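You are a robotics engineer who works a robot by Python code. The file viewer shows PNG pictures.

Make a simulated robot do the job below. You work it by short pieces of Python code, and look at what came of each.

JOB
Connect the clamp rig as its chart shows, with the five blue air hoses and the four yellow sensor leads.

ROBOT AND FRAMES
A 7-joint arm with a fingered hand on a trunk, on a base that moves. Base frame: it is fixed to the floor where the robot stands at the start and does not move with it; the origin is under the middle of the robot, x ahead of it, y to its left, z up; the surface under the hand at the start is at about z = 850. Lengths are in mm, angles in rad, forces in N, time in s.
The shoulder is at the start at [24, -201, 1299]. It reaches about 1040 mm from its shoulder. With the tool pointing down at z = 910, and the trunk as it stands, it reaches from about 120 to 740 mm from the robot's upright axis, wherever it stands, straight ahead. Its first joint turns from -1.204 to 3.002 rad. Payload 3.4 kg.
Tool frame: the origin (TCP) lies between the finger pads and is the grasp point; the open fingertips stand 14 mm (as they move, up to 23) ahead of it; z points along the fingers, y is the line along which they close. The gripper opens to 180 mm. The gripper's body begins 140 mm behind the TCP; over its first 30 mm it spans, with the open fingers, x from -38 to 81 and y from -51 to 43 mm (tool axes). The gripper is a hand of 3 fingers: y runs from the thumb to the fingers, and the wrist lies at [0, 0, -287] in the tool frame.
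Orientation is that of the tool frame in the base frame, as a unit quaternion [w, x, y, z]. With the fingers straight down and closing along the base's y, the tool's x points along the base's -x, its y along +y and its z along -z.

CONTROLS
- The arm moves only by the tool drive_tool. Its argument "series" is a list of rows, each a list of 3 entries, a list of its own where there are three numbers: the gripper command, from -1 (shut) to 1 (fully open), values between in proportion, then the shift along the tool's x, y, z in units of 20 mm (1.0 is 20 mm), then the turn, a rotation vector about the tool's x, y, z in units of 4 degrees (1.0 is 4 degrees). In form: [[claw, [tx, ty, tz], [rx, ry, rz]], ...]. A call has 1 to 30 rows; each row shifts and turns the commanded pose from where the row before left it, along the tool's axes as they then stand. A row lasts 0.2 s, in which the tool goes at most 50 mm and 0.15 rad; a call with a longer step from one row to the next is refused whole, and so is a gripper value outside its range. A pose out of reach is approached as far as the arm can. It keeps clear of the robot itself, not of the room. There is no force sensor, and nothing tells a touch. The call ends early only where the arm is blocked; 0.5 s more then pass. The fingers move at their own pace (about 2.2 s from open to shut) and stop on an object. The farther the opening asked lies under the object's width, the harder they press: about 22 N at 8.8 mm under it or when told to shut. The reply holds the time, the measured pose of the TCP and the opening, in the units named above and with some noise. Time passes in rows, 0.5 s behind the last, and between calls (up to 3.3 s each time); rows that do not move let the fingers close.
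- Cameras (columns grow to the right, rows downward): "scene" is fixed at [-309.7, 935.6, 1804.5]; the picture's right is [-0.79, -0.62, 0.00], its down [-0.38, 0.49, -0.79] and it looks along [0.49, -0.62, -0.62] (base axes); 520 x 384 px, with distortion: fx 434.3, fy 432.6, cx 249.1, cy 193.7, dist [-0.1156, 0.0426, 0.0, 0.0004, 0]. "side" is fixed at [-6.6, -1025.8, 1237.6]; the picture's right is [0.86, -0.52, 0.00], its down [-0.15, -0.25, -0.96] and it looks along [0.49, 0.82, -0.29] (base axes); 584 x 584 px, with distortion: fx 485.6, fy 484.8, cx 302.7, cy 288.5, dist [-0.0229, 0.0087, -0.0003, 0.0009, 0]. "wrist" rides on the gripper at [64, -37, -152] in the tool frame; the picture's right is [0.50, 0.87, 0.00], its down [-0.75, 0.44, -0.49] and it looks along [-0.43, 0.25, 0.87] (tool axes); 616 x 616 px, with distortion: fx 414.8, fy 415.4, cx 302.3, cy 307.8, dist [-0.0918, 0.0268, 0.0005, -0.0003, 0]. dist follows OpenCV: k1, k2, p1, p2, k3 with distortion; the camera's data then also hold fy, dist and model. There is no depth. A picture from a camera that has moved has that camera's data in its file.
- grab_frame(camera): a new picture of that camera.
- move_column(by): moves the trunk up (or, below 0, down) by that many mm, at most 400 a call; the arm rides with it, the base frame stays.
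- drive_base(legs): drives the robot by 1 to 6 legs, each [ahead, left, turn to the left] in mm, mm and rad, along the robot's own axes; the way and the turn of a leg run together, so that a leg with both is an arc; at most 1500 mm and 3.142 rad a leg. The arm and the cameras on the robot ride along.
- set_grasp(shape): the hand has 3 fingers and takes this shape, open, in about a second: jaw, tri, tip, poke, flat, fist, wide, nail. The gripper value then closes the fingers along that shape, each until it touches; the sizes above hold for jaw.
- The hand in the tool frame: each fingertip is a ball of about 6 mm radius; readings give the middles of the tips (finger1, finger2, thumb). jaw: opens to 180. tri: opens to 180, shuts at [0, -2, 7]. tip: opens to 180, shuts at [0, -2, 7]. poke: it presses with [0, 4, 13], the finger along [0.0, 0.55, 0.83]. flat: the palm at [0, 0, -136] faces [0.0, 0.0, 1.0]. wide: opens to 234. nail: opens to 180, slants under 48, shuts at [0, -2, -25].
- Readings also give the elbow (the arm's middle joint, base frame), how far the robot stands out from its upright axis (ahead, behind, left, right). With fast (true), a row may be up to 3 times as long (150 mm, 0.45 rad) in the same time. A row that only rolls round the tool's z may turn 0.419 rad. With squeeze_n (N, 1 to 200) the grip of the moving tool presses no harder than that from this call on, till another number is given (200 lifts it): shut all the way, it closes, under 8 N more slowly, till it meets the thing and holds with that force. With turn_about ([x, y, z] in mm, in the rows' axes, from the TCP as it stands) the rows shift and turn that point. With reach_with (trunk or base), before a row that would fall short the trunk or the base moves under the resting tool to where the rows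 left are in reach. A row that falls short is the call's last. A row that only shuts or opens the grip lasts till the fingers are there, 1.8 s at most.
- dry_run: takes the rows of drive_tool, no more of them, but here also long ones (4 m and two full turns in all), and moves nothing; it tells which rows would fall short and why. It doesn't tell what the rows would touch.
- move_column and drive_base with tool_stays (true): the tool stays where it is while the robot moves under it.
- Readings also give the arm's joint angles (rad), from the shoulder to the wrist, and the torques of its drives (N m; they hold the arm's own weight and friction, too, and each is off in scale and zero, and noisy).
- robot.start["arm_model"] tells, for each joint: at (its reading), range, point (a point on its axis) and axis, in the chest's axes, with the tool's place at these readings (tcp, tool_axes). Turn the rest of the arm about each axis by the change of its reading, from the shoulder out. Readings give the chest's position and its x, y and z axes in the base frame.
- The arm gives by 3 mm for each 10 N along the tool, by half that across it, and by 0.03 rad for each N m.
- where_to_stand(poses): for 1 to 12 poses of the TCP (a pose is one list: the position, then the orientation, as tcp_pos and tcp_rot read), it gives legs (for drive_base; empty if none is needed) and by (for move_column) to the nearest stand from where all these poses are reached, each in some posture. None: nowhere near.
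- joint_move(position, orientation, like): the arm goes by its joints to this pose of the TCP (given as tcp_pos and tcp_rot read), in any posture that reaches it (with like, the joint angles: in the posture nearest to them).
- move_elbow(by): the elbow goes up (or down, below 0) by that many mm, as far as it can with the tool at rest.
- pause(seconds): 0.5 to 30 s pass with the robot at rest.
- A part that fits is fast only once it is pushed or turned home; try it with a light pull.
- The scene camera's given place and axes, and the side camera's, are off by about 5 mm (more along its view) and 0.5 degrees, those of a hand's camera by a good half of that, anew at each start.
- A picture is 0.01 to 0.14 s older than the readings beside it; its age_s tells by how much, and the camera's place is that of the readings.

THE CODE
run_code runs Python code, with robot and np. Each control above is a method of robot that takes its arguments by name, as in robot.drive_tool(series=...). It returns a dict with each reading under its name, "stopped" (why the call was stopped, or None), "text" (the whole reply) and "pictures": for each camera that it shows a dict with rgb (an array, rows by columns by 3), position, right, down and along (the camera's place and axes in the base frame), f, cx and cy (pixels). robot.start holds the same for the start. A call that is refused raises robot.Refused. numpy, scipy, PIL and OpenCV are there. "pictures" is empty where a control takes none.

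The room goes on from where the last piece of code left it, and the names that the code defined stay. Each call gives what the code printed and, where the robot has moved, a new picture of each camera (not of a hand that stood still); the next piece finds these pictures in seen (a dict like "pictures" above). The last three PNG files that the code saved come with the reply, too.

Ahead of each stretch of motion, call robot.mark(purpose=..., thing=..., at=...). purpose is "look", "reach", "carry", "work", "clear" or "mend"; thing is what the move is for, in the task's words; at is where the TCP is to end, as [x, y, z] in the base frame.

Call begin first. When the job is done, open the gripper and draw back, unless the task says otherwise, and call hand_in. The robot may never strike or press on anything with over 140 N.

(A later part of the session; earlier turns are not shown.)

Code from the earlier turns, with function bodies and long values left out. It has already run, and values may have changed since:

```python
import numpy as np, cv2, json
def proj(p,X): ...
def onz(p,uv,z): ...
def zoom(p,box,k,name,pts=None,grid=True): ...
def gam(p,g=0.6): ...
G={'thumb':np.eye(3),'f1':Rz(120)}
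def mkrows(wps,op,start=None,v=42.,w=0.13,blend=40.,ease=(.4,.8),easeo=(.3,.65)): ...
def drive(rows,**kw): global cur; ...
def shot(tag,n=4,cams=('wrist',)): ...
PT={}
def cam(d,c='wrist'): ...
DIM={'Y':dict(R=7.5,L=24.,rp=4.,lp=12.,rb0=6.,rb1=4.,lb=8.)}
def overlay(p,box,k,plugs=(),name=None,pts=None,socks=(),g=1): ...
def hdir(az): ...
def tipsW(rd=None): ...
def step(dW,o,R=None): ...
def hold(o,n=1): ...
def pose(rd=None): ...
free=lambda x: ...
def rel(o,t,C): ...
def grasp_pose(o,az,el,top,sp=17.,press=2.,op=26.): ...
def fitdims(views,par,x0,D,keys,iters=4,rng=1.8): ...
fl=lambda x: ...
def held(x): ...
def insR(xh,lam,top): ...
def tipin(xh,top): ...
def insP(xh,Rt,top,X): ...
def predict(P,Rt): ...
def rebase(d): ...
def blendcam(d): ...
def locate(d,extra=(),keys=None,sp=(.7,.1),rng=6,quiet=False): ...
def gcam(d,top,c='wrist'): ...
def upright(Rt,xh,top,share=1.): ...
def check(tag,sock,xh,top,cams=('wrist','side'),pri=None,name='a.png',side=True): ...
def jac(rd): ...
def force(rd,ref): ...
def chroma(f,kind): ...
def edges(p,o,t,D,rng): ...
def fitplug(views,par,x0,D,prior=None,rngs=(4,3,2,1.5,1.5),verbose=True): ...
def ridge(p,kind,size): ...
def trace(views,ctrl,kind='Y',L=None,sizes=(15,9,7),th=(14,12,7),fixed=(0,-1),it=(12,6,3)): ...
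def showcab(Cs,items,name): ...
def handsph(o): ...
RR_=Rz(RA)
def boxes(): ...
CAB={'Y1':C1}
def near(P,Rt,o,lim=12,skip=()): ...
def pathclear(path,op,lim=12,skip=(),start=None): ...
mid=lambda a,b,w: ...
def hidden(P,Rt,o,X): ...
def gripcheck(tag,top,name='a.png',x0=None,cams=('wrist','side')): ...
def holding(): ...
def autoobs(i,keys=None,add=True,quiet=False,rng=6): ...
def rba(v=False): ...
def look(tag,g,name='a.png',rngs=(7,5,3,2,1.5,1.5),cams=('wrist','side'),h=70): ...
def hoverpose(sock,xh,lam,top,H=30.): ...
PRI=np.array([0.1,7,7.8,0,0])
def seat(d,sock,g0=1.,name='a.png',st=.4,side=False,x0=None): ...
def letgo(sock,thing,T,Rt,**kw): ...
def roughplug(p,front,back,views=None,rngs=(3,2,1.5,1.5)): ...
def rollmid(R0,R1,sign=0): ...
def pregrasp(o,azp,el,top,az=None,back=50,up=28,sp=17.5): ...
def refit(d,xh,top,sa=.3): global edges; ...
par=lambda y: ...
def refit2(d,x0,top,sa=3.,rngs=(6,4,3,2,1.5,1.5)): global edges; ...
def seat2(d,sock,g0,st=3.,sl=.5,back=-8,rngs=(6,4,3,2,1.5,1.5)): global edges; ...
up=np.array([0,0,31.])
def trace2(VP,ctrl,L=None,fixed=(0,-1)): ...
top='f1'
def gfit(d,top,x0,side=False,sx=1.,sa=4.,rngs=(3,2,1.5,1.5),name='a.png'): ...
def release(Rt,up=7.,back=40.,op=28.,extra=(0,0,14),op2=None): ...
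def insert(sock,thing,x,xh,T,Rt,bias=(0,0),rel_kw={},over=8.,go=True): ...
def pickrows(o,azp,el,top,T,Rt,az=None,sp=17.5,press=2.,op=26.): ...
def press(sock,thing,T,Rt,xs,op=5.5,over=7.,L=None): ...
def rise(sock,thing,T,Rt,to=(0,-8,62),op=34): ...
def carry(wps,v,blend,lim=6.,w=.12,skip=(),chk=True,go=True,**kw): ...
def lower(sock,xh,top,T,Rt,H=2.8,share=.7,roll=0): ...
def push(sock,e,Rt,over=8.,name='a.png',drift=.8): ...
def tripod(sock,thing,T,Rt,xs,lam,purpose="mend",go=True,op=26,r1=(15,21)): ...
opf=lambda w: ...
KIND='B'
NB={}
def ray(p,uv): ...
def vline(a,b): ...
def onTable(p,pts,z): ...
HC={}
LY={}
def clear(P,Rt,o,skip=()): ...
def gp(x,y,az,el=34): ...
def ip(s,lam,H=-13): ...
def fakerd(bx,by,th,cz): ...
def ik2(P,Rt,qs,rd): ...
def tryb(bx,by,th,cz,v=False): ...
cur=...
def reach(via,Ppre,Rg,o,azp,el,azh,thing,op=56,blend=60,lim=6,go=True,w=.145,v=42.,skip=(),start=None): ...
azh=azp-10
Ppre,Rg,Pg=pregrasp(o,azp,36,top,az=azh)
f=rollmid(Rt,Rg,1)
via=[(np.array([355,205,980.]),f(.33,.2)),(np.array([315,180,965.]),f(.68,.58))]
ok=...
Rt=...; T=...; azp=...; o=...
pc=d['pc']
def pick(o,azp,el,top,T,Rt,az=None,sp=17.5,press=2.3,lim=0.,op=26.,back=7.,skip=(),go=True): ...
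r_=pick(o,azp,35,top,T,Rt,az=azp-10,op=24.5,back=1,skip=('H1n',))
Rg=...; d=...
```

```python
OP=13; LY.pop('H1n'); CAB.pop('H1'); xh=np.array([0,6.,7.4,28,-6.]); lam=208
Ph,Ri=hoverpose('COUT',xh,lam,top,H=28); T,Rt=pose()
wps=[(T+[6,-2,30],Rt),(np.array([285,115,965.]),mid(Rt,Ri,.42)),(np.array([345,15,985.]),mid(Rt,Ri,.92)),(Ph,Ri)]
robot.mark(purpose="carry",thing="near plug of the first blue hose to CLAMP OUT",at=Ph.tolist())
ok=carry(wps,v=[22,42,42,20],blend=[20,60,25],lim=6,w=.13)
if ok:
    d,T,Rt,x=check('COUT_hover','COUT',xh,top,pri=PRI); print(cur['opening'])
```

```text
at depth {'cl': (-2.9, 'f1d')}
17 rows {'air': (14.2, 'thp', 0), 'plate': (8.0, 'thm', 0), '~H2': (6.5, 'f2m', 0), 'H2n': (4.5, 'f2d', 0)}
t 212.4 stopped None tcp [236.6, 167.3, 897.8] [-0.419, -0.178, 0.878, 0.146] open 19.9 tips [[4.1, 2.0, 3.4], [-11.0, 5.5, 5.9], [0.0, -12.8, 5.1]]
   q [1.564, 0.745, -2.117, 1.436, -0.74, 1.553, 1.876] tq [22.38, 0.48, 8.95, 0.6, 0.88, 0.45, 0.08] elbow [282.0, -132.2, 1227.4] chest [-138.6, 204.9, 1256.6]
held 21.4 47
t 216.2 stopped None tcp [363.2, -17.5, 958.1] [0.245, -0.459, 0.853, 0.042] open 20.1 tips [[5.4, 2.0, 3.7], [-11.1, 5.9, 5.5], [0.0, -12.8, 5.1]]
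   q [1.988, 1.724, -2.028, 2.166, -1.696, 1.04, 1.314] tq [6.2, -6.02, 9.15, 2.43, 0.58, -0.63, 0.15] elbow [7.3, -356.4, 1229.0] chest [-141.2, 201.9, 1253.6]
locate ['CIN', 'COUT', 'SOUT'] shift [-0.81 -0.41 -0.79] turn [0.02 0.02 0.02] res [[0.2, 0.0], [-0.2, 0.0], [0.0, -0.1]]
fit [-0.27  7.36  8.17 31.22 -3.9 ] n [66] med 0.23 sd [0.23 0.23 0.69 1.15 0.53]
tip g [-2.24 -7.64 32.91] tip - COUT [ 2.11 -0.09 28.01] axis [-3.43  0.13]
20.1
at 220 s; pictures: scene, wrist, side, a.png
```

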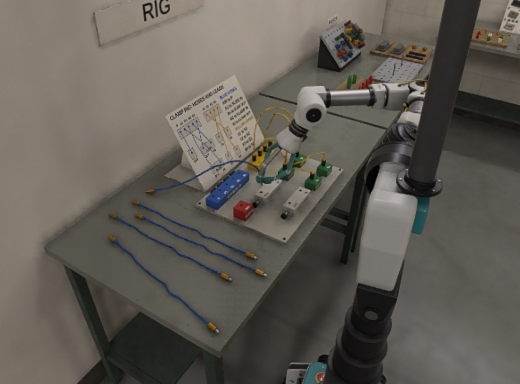

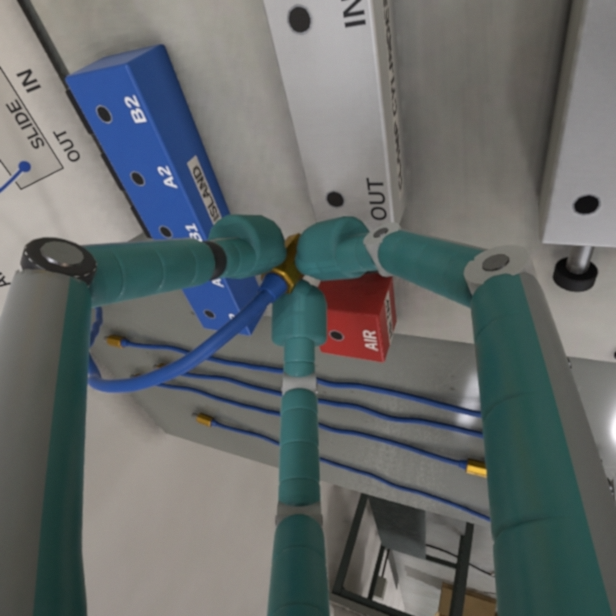

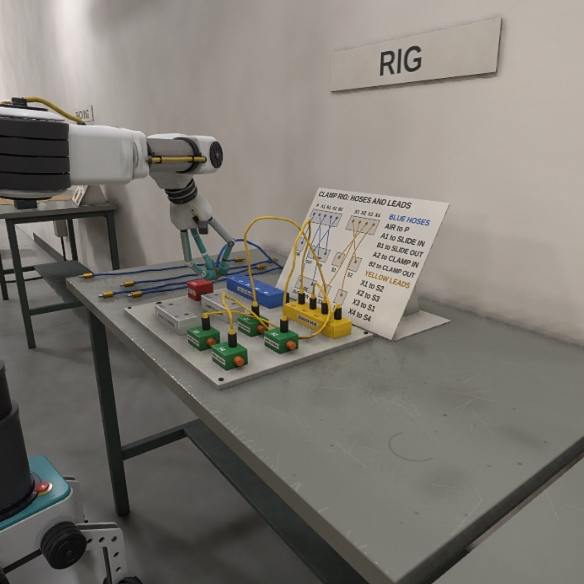

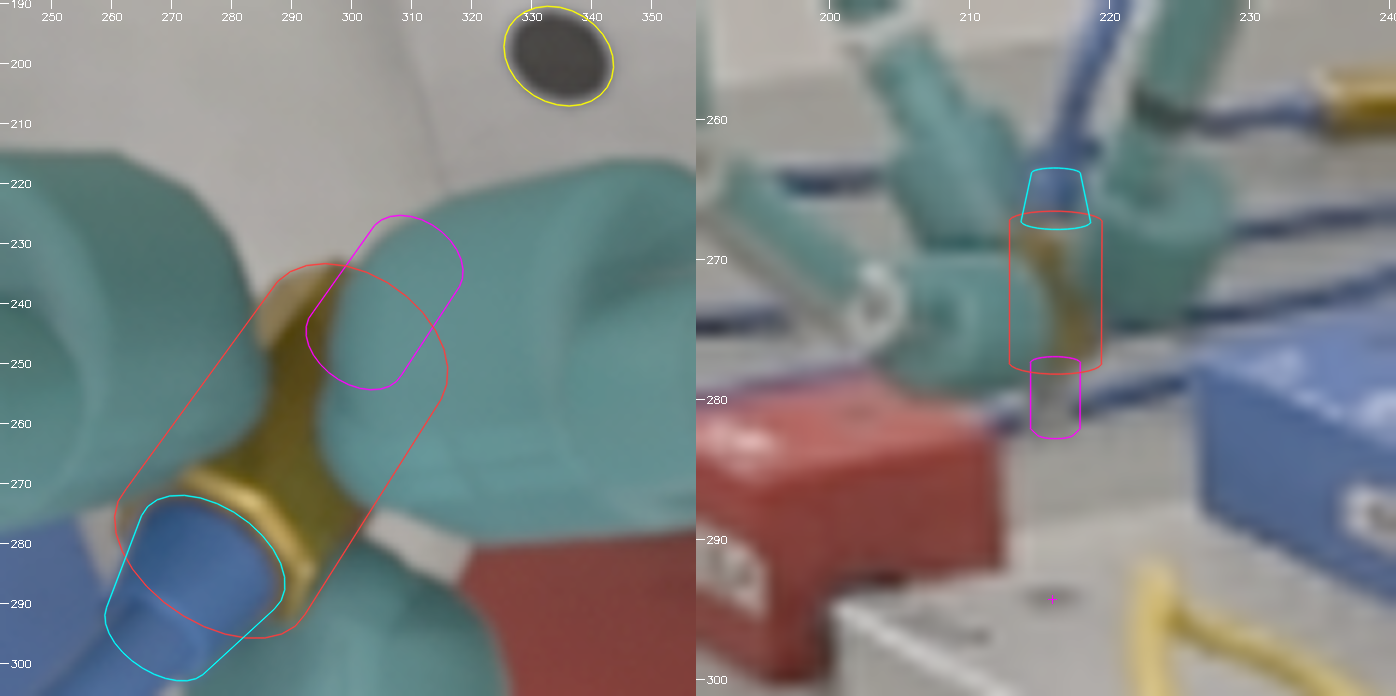

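```python
xh=x.copy(); robot.mark(purpose="carry",thing="near plug of the first blue hose to CLAMP OUT",at=insP(xh,Rt,top,PT['COUT']+[0,0,2.8]).tolist())
lower('COUT',xh,top,T,Rt,share=.7,H=3.2); d,T,Rt,x=check('COUT_near','COUT',xh,top,pri=PRI); print(cur['opening'])
x2=gfit(d,top,x,side=True,sx=.5,sa=1.5,name='b.png'); print(T+Rt@tipin(x2,top)-PT['COUT'])
```

```text
at depth {'cl': (-0.0, 'f1d')}
t 221.4 stopped None tcp [357.8, -16.7, 931.6] [0.26, -0.46, 0.849, 0.032] open 20.1 tips [[5.4, 2.0, 3.7], [-9.5, 5.8, 5.6], [0.0, -12.8, 5.1]]
   q [1.941, 1.747, -2.065, 2.194, -1.789, 0.951, 1.337] tq [5.49, -4.79, 8.87, 2.87, 0.59, -0.62, 0.15] elbow [-1.0, -360.1, 1223.4] chest [-141.3, 202.0, 1253.6]
locate ['CIN', 'SOUT'] shift [ 0.33 -0.8  -0.12] turn [ 0.04 -0.01 -0.03] res [[-0.0, -0.0], [0.0, -0.0]]
fit [-0.39  7.72  8.34 32.42 -2.66] n [63] med 0.25 sd [0.23 0.24 0.69 1.19 0.52]
tip g [-1.73 -7.81 32.79] tip - COUT [-1.51 -0.57  2.72] axis [-2.74  0.38]
20.1
fit [-0.4   7.73  8.37 32.49 -2.66] n [63, 12] med 0.23 sd [0.26 0.25 0.76 0.93 0.48]
   s -13.7 side 0.3 up 13.8 dist 13.8
   s -18.5 side -10.1 up 3.4 dist 10.7
   s -18.5 side 10.7 up 3.0 dist 11.2
tip [-1.74 -7.83 32.81]
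[-1.51 -0.58  2.69]
at 225 s; pictures: scene, wrist, side, a.png, b.png
```

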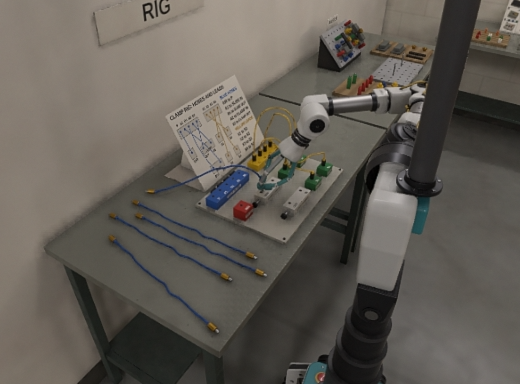

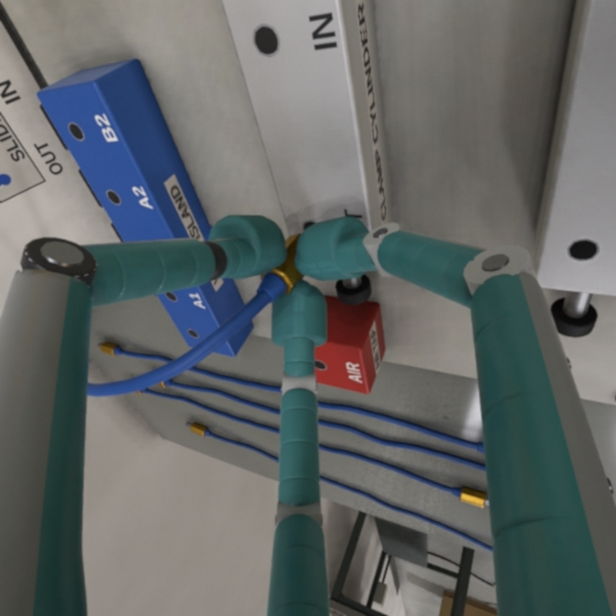

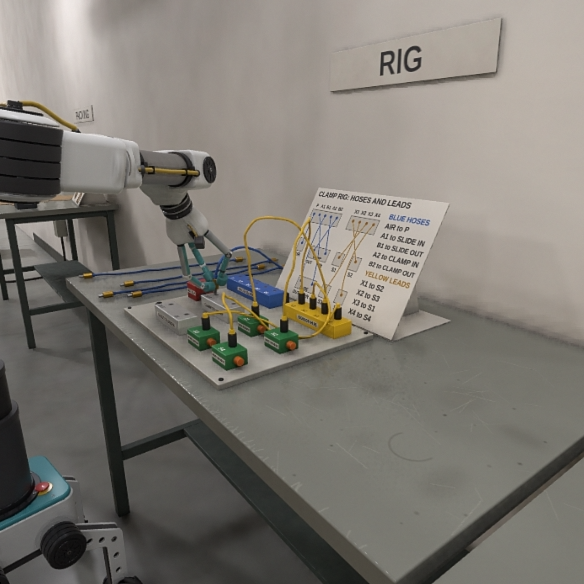

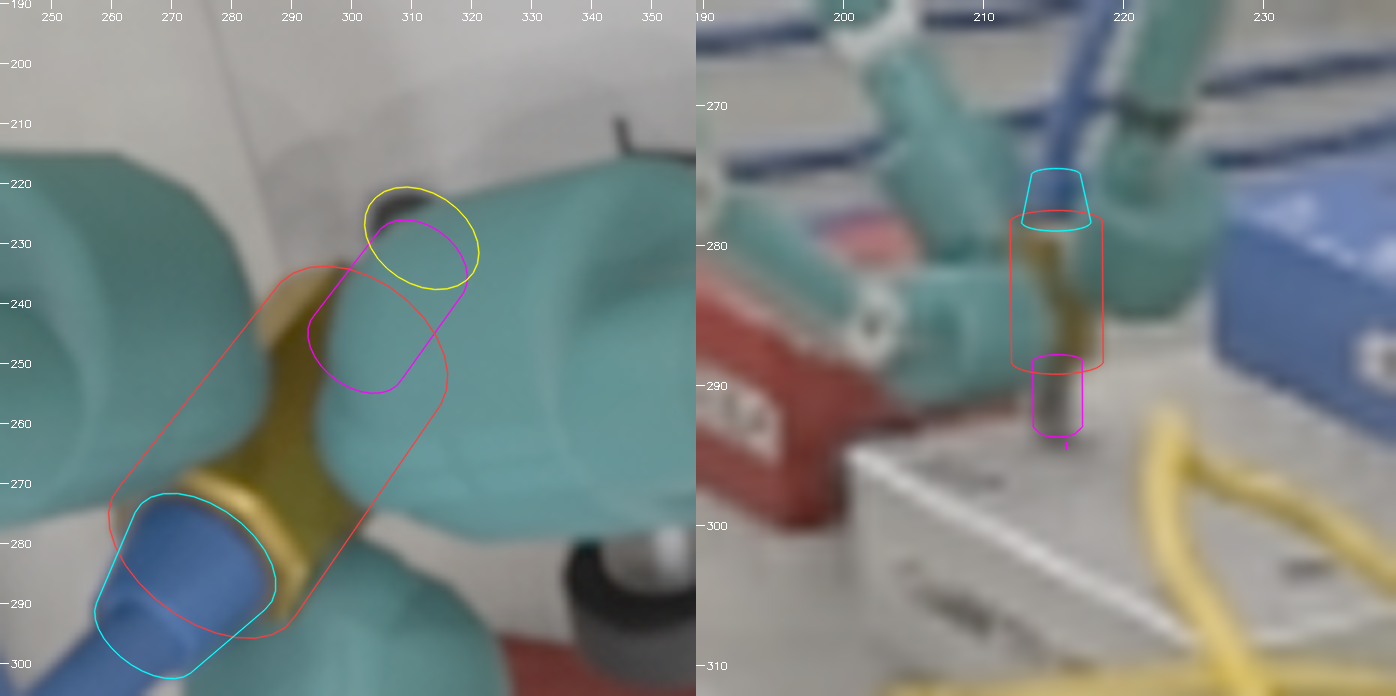

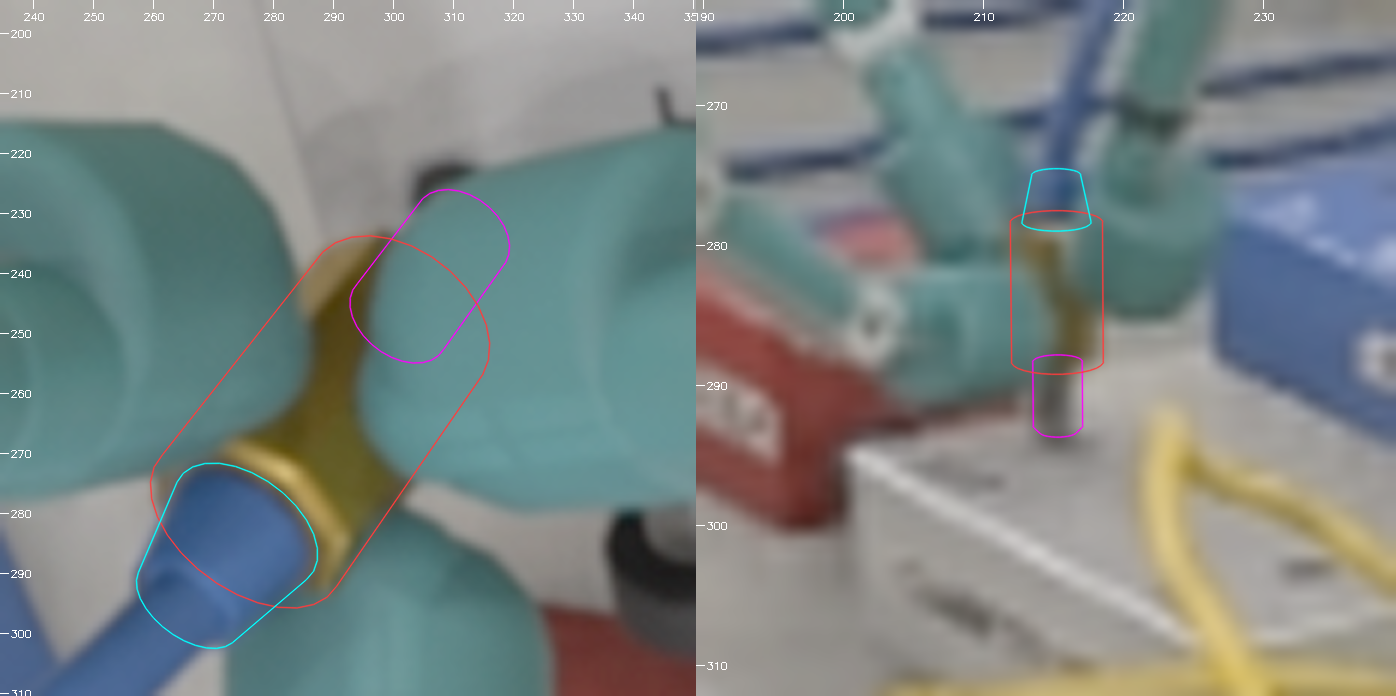

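```python
r_=insert('COUT',"first blue hose's plug",x,x2,T,Rt,bias=(0,0),over=8.,rel_kw=dict(back=36,extra=(0,6,18)))
```

```text
off [-1.51 -0.58  2.7 ]
t 227.4 stopped None tcp [358.4, -17.9, 914.6] [0.265, -0.46, 0.847, 0.031] open 20.7 tips [[3.2, 0.7, 2.7], [-11.3, 5.3, 4.9], [0.0, -12.8, 5.1]]
   q [1.906, 1.735, -2.091, 2.18, -1.824, 0.887, 1.347] tq [1.08, -4.66, 4.07, 1.21, -0.05, 0.9, 0.15] elbow [2.2, -359.5, 1228.3] chest [-142.9, 202.7, 1254.2]
locate ['CIN', 'SOUT'] shift [ 0.23  0.12 -0.08] turn [-0.01  0.01 -0.05] res [[-0.0, 0.0], [0.0, -0.0]]
fit [-0.32 -0.53  0.46  0.07 -0.04] n [55] med 0.39 sd [0.21 0.31 0.35 0.09 0.1 ]
fit [-0.45 -1.1   1.42  0.08  0.29] n [54] med 0.29 sd [0.8  1.31 1.01 0.55 0.58]
fit [-0.32 -0.53  0.46  0.07 -0.04] n [55] med 0.39 sd [0.21 0.31 0.35 0.09 0.1 ]
F [-1.3  -0.23 12.23] gap -0.32 tips [13.57 17.74 15.61]
t 229.5 stopped None tcp [342.6, -21.4, 970.6] [0.261, -0.461, 0.847, 0.033] open 39.9 tips [[23.6, 13.4, 6.5], [-21.8, 13.5, 7.3], [-0.4, -26.0, 7.3]]
   q [1.981, 1.808, -1.974, 2.248, -1.724, 1.07, 1.312] tq [4.61, -5.18, 9.0, 2.13, 0.68, -0.44, 0.08] elbow [-24.5, -362.0, 1219.6] chest [-141.3, 201.9, 1253.2]
locate ['CIN', 'SOUT'] shift [-0.32 -0.25 -0.77] turn [0.03 0.02 0.02] res [[0.1, -0.0], [-0.0, -0.0]]
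fit [ 0.41 -0.74  0.61  0.12 -0.1 ] n [127] med 0.27 sd [0.23 0.29 0.31 0.08 0.09]
gap after letting go 0.41
at 230 s; pictures: scene, wrist, side, a.png, b.png
```

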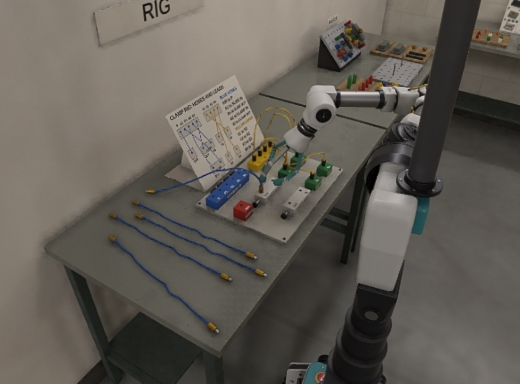

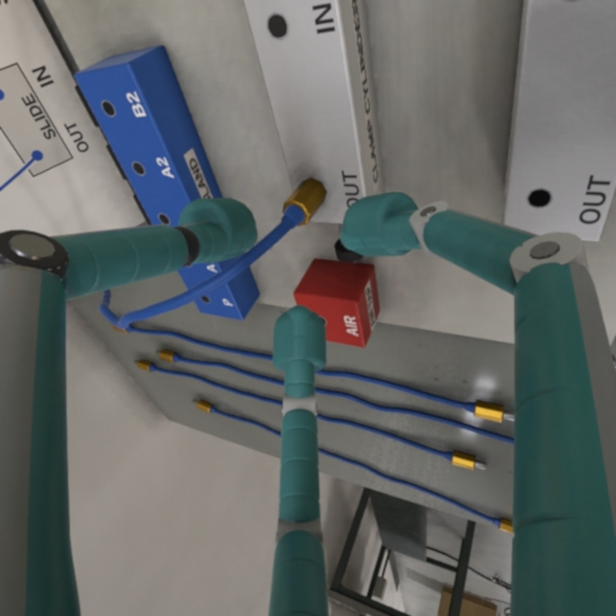

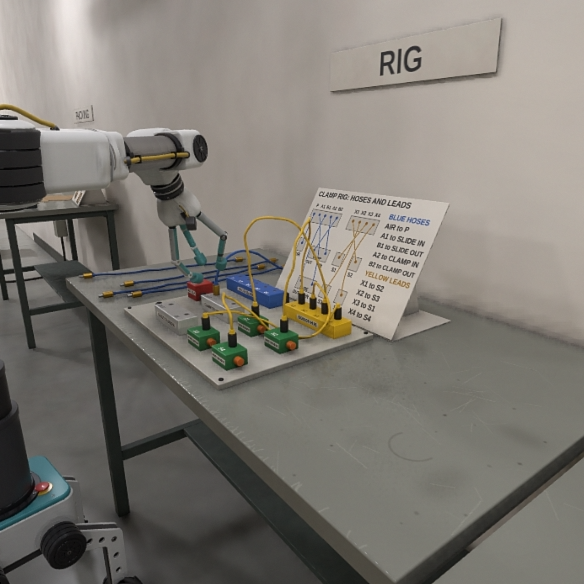

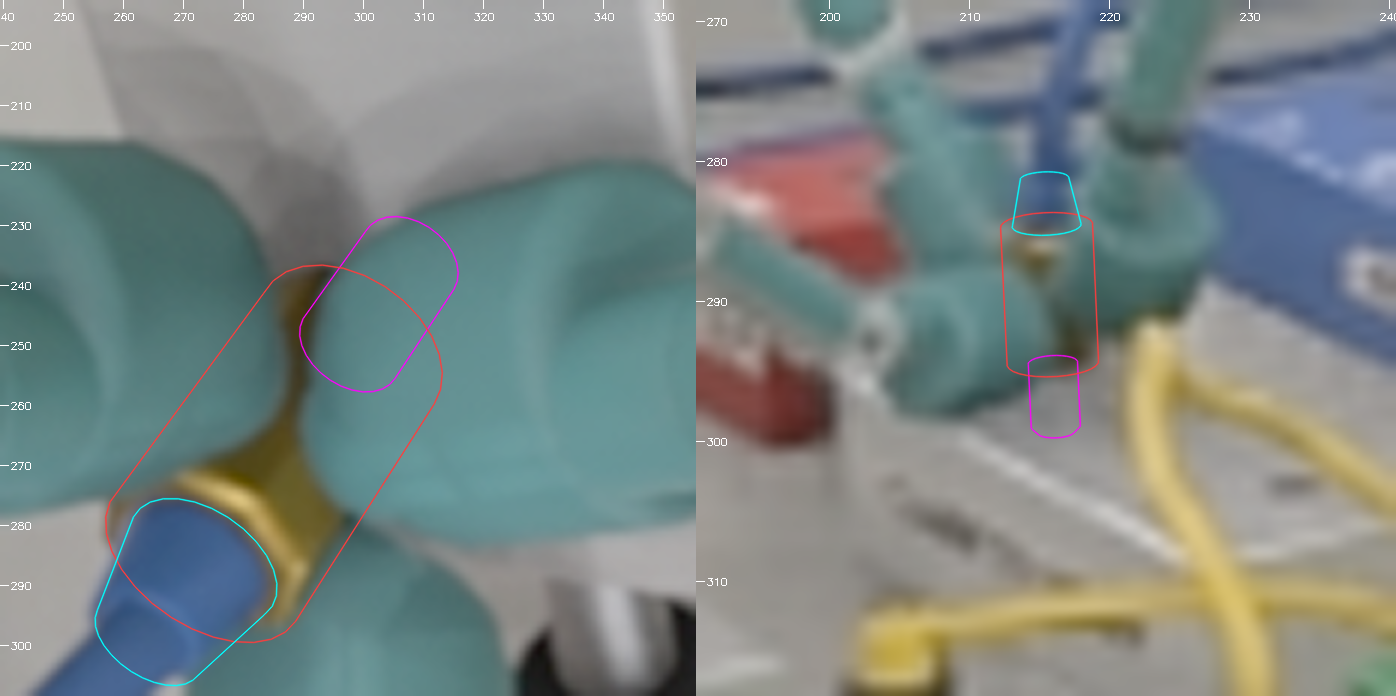

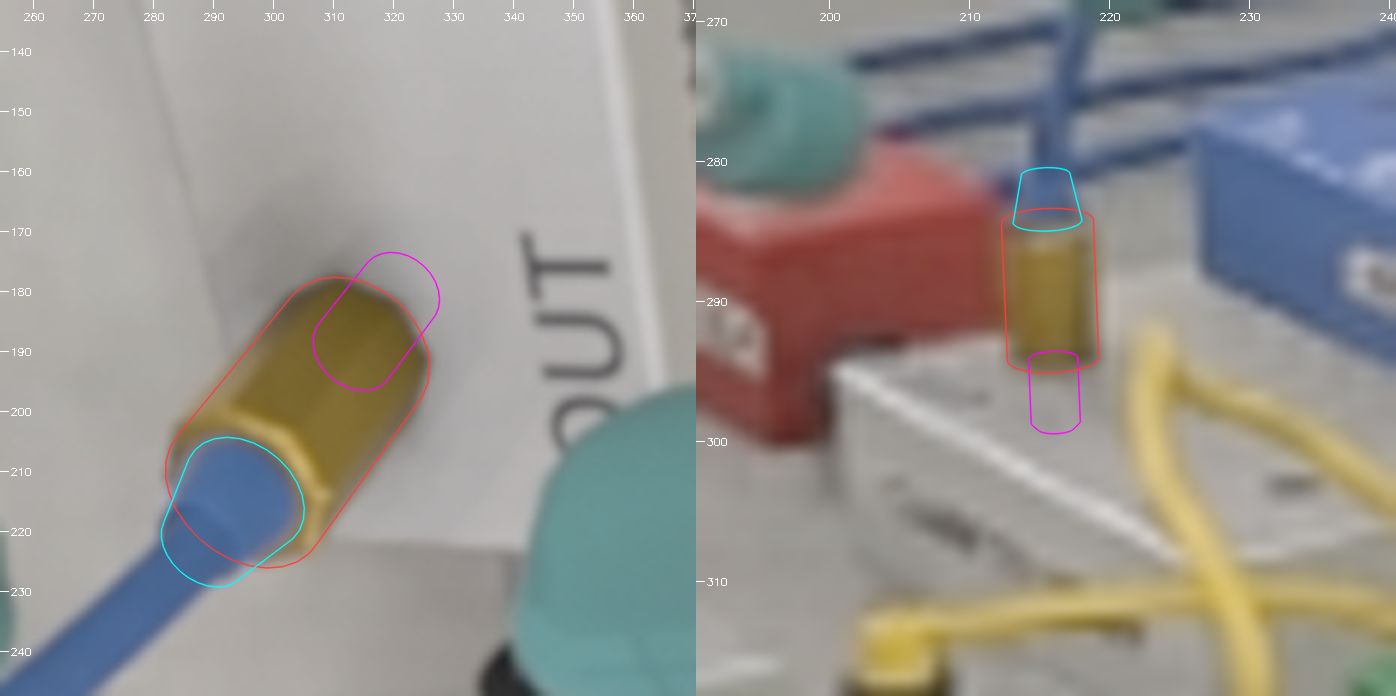

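```python
d=r_; d2=shot('H1_lie',8,('side','scene')); ps=cam(d2,'side'); pn=cam(d2,'scene'); pw=d['pc']
zoom(gam(pn,.7),(125,150,285,240),8,'a.png'); zoom(gam(ps,.8),(195,235,315,305),10,'b.png')
```

```text
at 230 s; pictures: a.png, b.png
```

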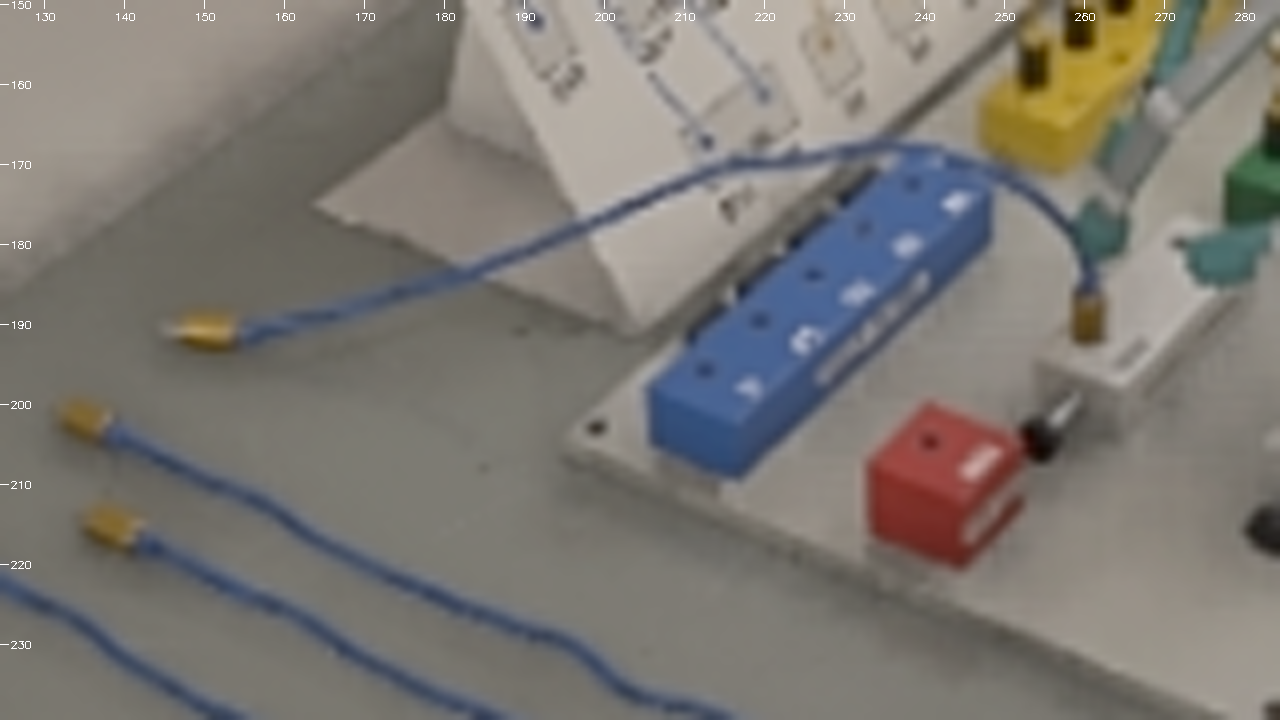

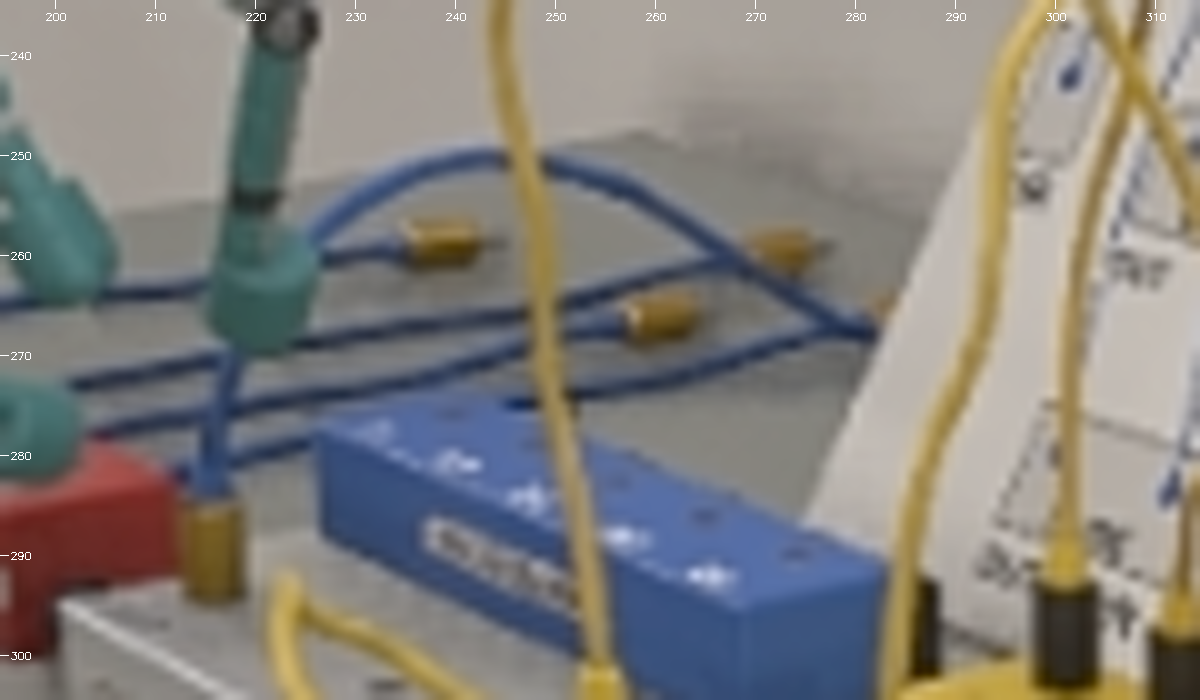

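```python
xf=roughplug(pn,(147,190.7),(154,191),rngs=(1.5,1.5)); o,t=fl(xf)
CH=trace2([(ps,[(216,275),(220,264),(227,256),(236,251.5),(245,250),(256,253),(268,260),(280,267)]),(pn,[(259,179),(253,173),(244,169),(235,168),(222,169.5),(213,171),(200,176),(185,182.5),(170,187),(158,190.3)]),(pw,[(285,222),(255,255),(220,280),(185,298),(150,312),(122,321),(107,310)])],
  [PT['COUT']+up,[385,0,975],[435,30,992],[490,70,975],[545,108,930],[600,145,885],o-31.6*t],L=425)
CAB['H1']=CH; LY['H1f']=xf; print(xf,CH[::10].round()); showcab([CH],[(pn,(135,155,275,205),6),(ps,(205,240,295,290),6)],'a.png')
for da in (-10,-5,0,6):
  for el in (33,36):
    Ppre,Rg,Pg=pregrasp(o,xf[2],el,top,az=xf[2]+da); print(da,el,near(Pg,Rg,26,20,skip=('table','H1f')),near(Ppre,Rg,54,20))
```

```text
fit [712.79 195.62  33.11] n [13] med 0.07 sd [ 2.62  4.04 17.89]
length 427.0 cost 18
[712.79 195.62  33.11] [[368. -12. 928.]
 [382.  -6. 960.]
 [407.   6. 978.]
 [438.  23. 983.]
 [470.  41. 979.]
 [499.  60. 968.]
 [526.  78. 953.]
 [553.  93. 934.]
 [581. 107. 916.]
 [608. 123. 899.]
 [636. 140. 885.]
 [663. 159. 871.]]
-10 33 {'~H1': (-1.7, 'palm')} {'chart': (10.4, 'f2p')}
-10 36 {'~H1': (6.2, 'palm')} {'chart': (10.8, 'f2p')}
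-5 33 {'~H1': (-6.8, 'palm'), 'chart': (18.3, 'palm')} {'chart': (3.6, 'f2p'), '~H1': (15.7, 'palm')}
-5 36 {'~H1': (-0.5, 'palm')} {'chart': (4.5, 'f2p')}
0 33 {'~H1': (-10.0, 'palm'), 'chart': (9.0, 'palm')} {'chart': (-3.6, 'f2p'), '~H1': (15.5, 'palm')}
0 36 {'~H1': (-2.3, 'palm'), 'chart': (11.2, 'palm')} {'chart': (-1.8, 'f2p')}
6 33 {'~H1': (-7.9, 'palm'), 'chart': (-0.8, 'wrist')} {'chart': (-8.1, 'f2p'), '~H1': (18.6, 'palm')}
6 36 {'~H1': (0.3, 'palm'), 'chart': (1.2, 'wrist')} {'chart': (-7.4, 'f2p')}
at 230 s; pictures: a.png
```

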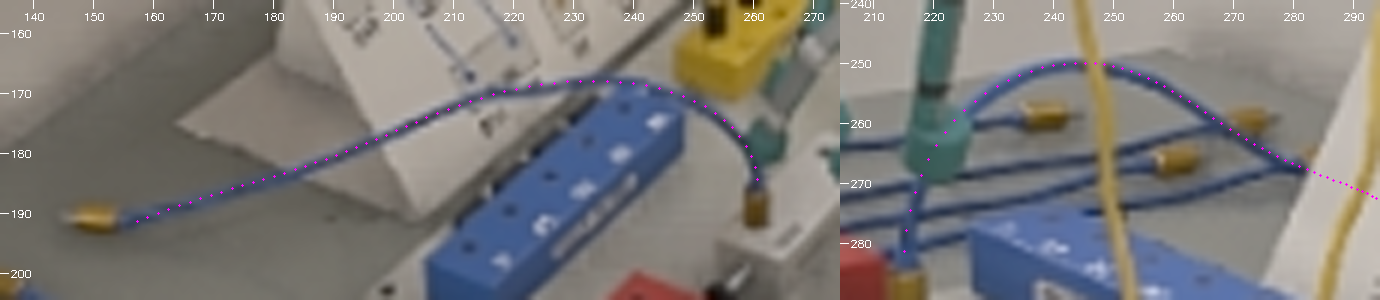

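```python
azp=xf[2]; azh=azp-11; Ppre,Rg,Pg=pregrasp(o,azp,38,top,az=azh,back=46,up=30); Ppre=Ppre+[-2,6,0]; T,Rt=pose(); f=rollmid(Rt,Rg,-1)
via=[(np.array([350,10,1030.]),f(.15,.1)),(np.array([470,125,1045.]),f(.55,.5)),(np.array([610,185,985.]),f(.93,.9))]
ok=reach(via,Ppre,Rg,o,azp,38,azh,"far plug of the first blue hose",op=lambda w:np.interp(w,[0,.6],[40,52]),w=.2,skip=('H1f',))
if ok: d,T,Rt,o,azp=look('H1f_pre',[o[0],o[1],azp],cams=('wrist','side','scene'),rngs=(10,7,5,3,2,1.5))
```

```text
swing 23 roll -178
19 rows {'~H1': (23.4, 'thd', 0), 'chart': (20.1, 'f2p', 18)}
at the plug {'~H1': (9.6, 'f2p')}
t 234.0 stopped None tcp [661.4, 179.0, 923.9] [0.028, 0.808, 0.395, 0.436] open 51.5 tips [[28.1, 16.0, 6.9], [-26.8, 16.5, 6.8], [-0.1, -31.3, 6.8]]
   q [1.854, 0.787, -2.187, 1.548, -2.332, 0.518, -0.846] tq [21.92, -2.5, 9.46, -0.89, -0.07, -0.24, 0.16] elbow [271.8, -147.1, 1296.8] chest [-137.5, 204.6, 1243.9]
fit [714.85 193.79  32.35] n [116] med 0.22 sd [0.17 0.17 0.55]
at 234 s; pictures: scene, wrist, side, a.png
```

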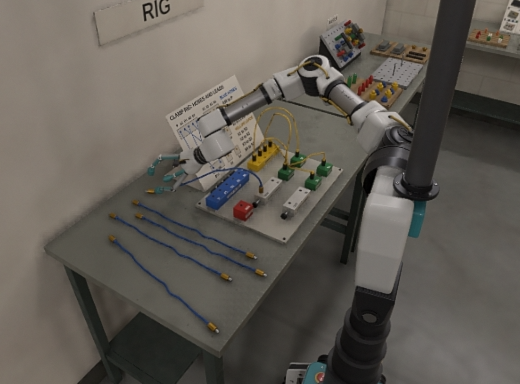

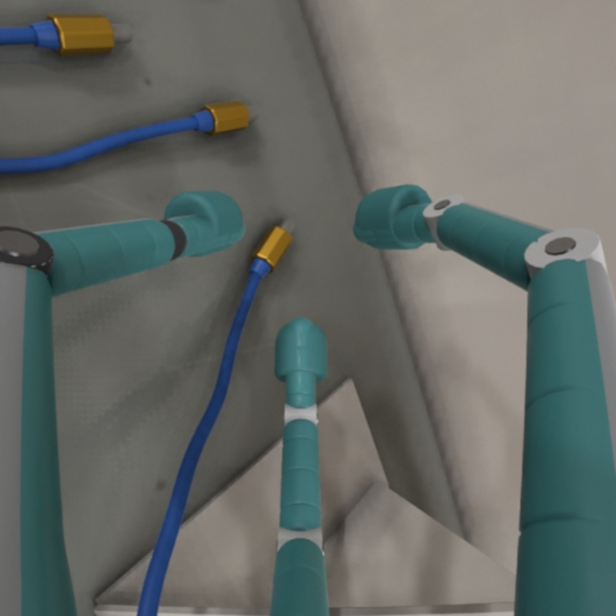

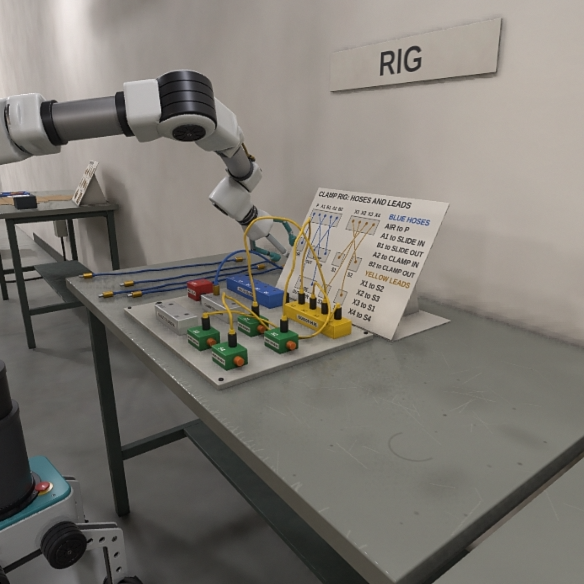

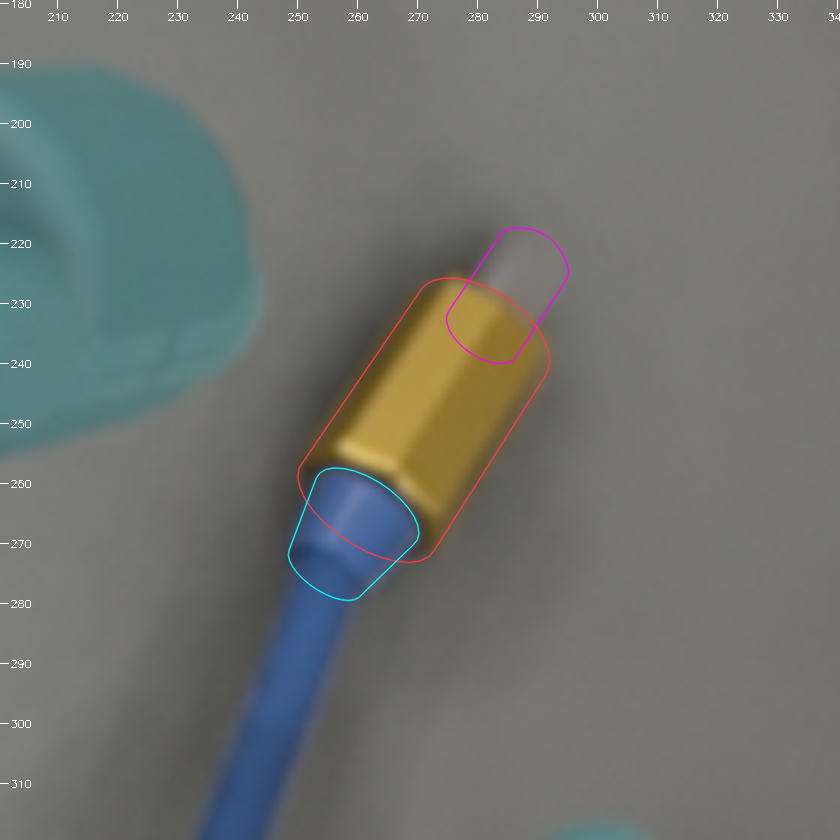

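```python
from PIL import Image
Image.fromarray(cam(d,'wrist')['rgb'].astype('uint8')).resize((924,924)).save('a.png')
Image.fromarray(cam(d,'scene')['rgb'].astype('uint8')).resize((1040,768)).save('b.png')
Image.fromarray(cam(d,'side')['rgb'].astype('uint8')).resize((1168,1168)).save('c.png')
```

```text
at 234 s; pictures: a.png, b.png, c.png
```

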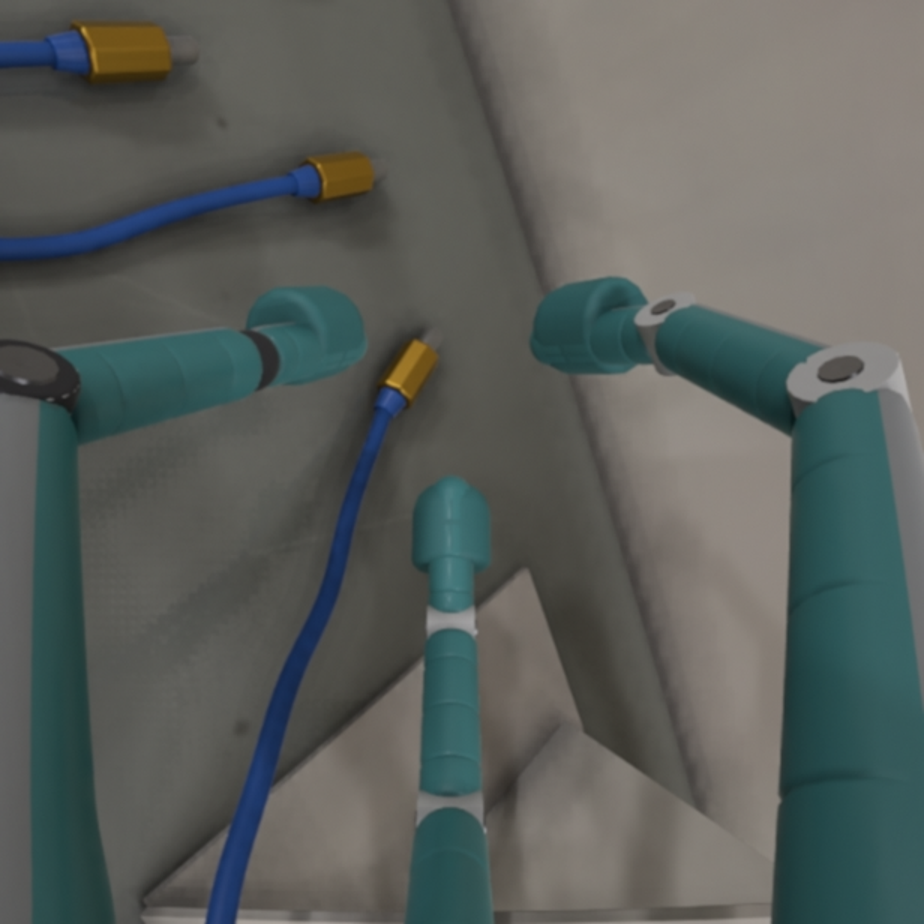

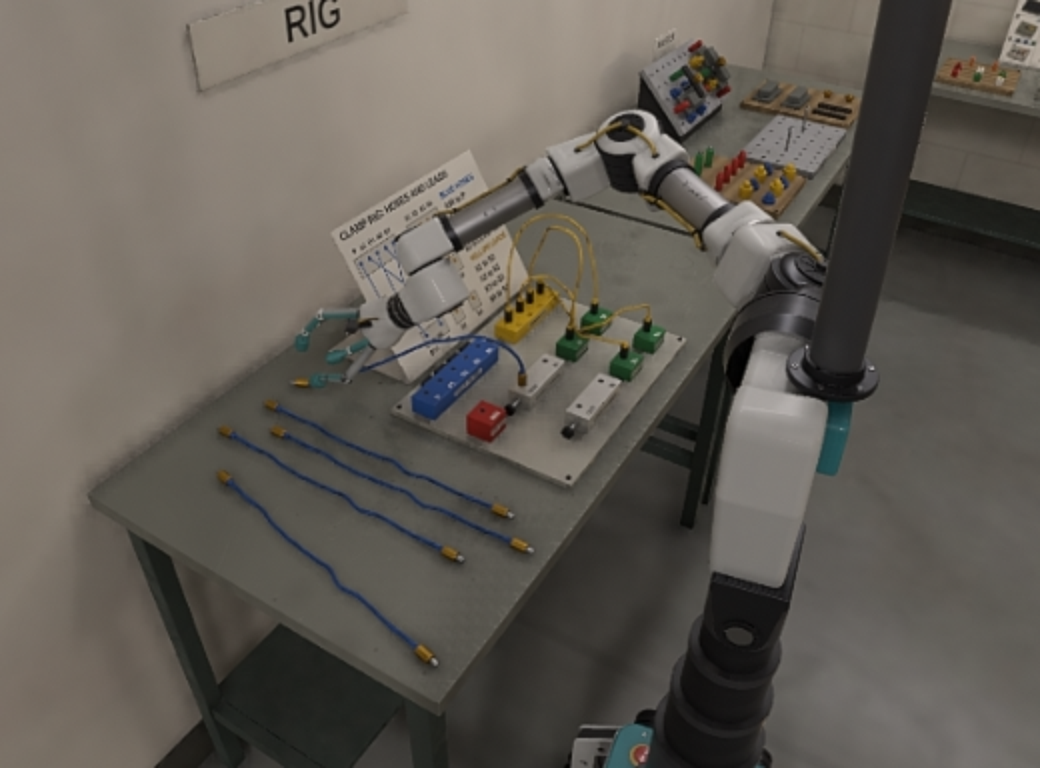

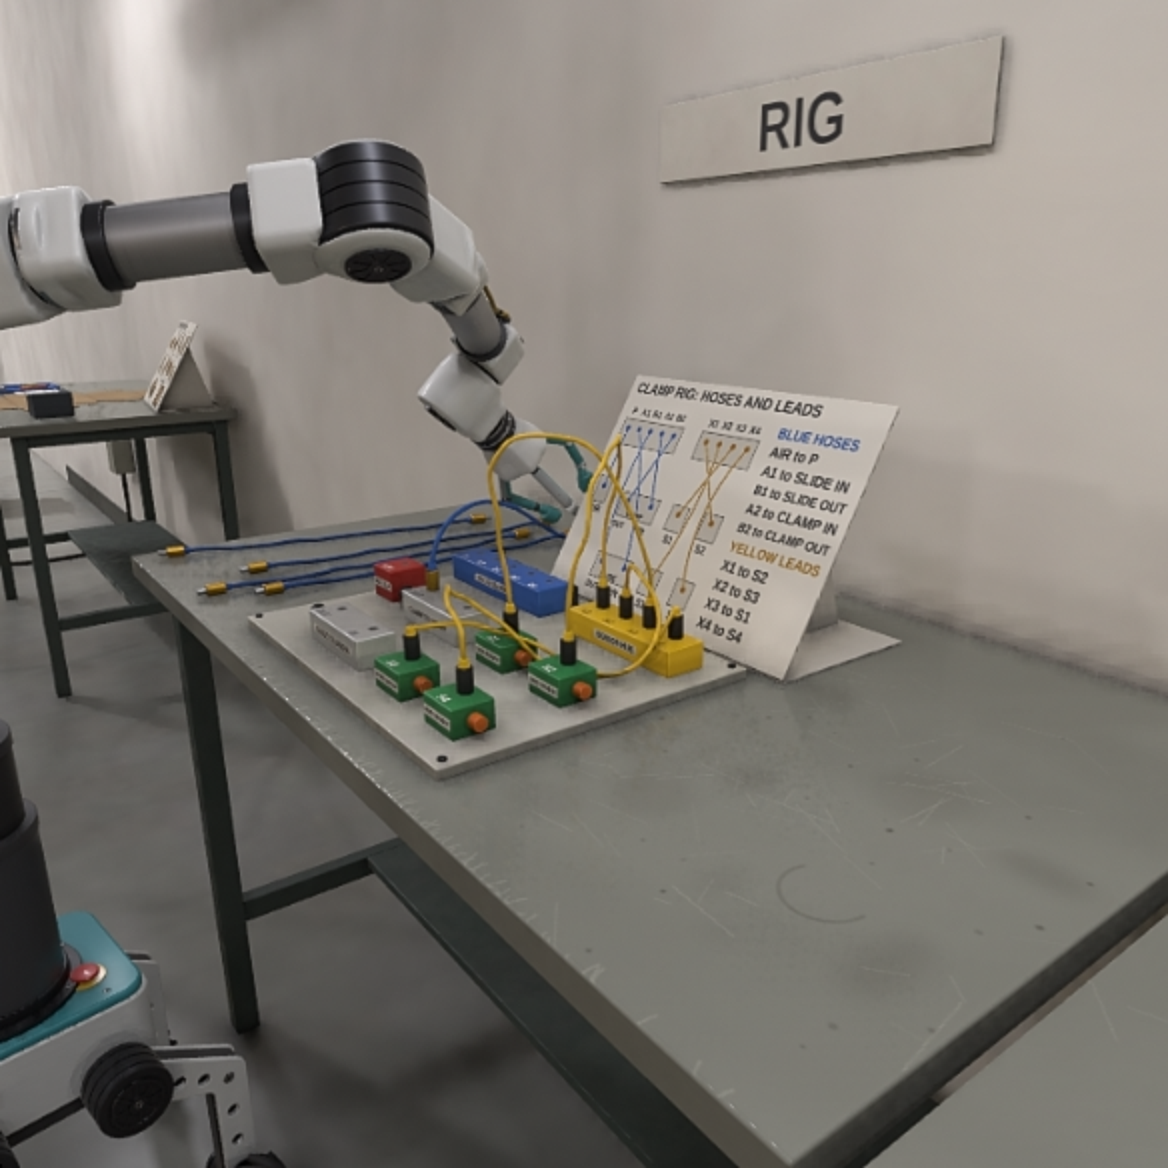

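```python
pc=d['pc']
x2=roughplug(pc,(248,114),(207,121)); x3=roughplug(pc,(114,34),(52,35))
print(x2,x3)
overlay(pc,(0,0,308,200),3,[(*fl(x2),DIM[KIND]),(*fl(x3),DIM[KIND])],'a.png',g=.7)
showcab([CAB['H1']],[(pc,(0,0,616,616),1),(cam(d,'scene'),(120,130,300,240),4),(cam(d,'side'),(190,230,310,310),5)],'b.png')
print(CAB['H1'][::10].round())
for azh,el in ((azp-11,35),(azp-10,36),(azp-8,35),(azp-5,35),(azp,35),(azp-10,34)):
    print(azh,el); pick(o,azp,el,top,T,Rt,az=azh,op=26,back=7,skip=('H1f',),go=False)
```

```text
fit [712.09 265.8    7.66] n [97] med 0.29 sd [0.31 0.18 0.54]
fit [645.58 303.52   5.77] n [169] med 0.27 sd [0.09 0.11 0.33]
[712.09 265.8    7.66] [645.58 303.52   5.77]
[[368. -12. 928.]
 [382.  -6. 960.]
 [407.   6. 978.]
 [438.  23. 983.]
 [470.  41. 979.]
 [499.  60. 968.]
 [526.  78. 953.]
 [553.  93. 934.]
 [581. 107. 916.]
 [608. 123. 899.]
 [636. 140. 885.]
 [663. 159. 871.]]
21.353238189884948 35
grasp [698.7  183.89 866.2 ] {'~H1': (4.1, 'palm', 6)}
NOT RUN every row is in reach
fingertips at the last pose, as now bent (base frame): [[723.0, 193.0, 889.0], [708.0, 157.0, 850.0], [687.0, 208.0, 849.0]]
22.353238189884948 36
grasp [698.87 183.94 866.2 ] {'~H1': (6.3, 'palm', 6)}
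NOT RUN every row is in reach
fingertips at the last pose, as now bent (base frame): [[723.0, 193.0, 888.0], [708.0, 157.0, 850.0], [687.0, 208.0, 849.0]]
24.353238189884948 35
grasp [698.73 183.82 866.2 ] {'~H1': (2.2, 'palm', 6)}
NOT RUN every row is in reach
fingertips at the last pose, as now bent (base frame): [[723.0, 194.0, 889.0], [709.0, 158.0, 850.0], [686.0, 208.0, 849.0]]
27.353238189884948 35
grasp [698.76 183.75 866.2 ] {'~H1': (-2.9, 'palm', 6)}
NOT RUN every row is in reach
fingertips at the last pose, as now bent (base frame): [[722.0, 195.0, 889.0], [710.0, 158.0, 850.0], [685.0, 207.0, 849.0]]
32.35323818988495 35
grasp [698.82 183.64 866.2 ] {'~H1': (-4.7, 'palm', 6), 'chart': (8.8, 'palm', 4)}
NOT RUN every row is in reach
fingertips at the last pose, as now bent (base frame): [[721.0, 196.0, 889.0], [713.0, 159.0, 850.0], [683.0, 205.0, 849.0]]
22.353238189884948 34
grasp [698.55 183.8  866.19] {'~H1': (0.9, 'palm', 6)}
NOT RUN every row is in reach
fingertips at the last pose, as now bent (base frame): [[722.0, 193.0, 889.0], [708.0, 157.0, 850.0], [687.0, 208.0, 849.0]]
at 234 s; pictures: scene, wrist, side, a.png, b.png
```

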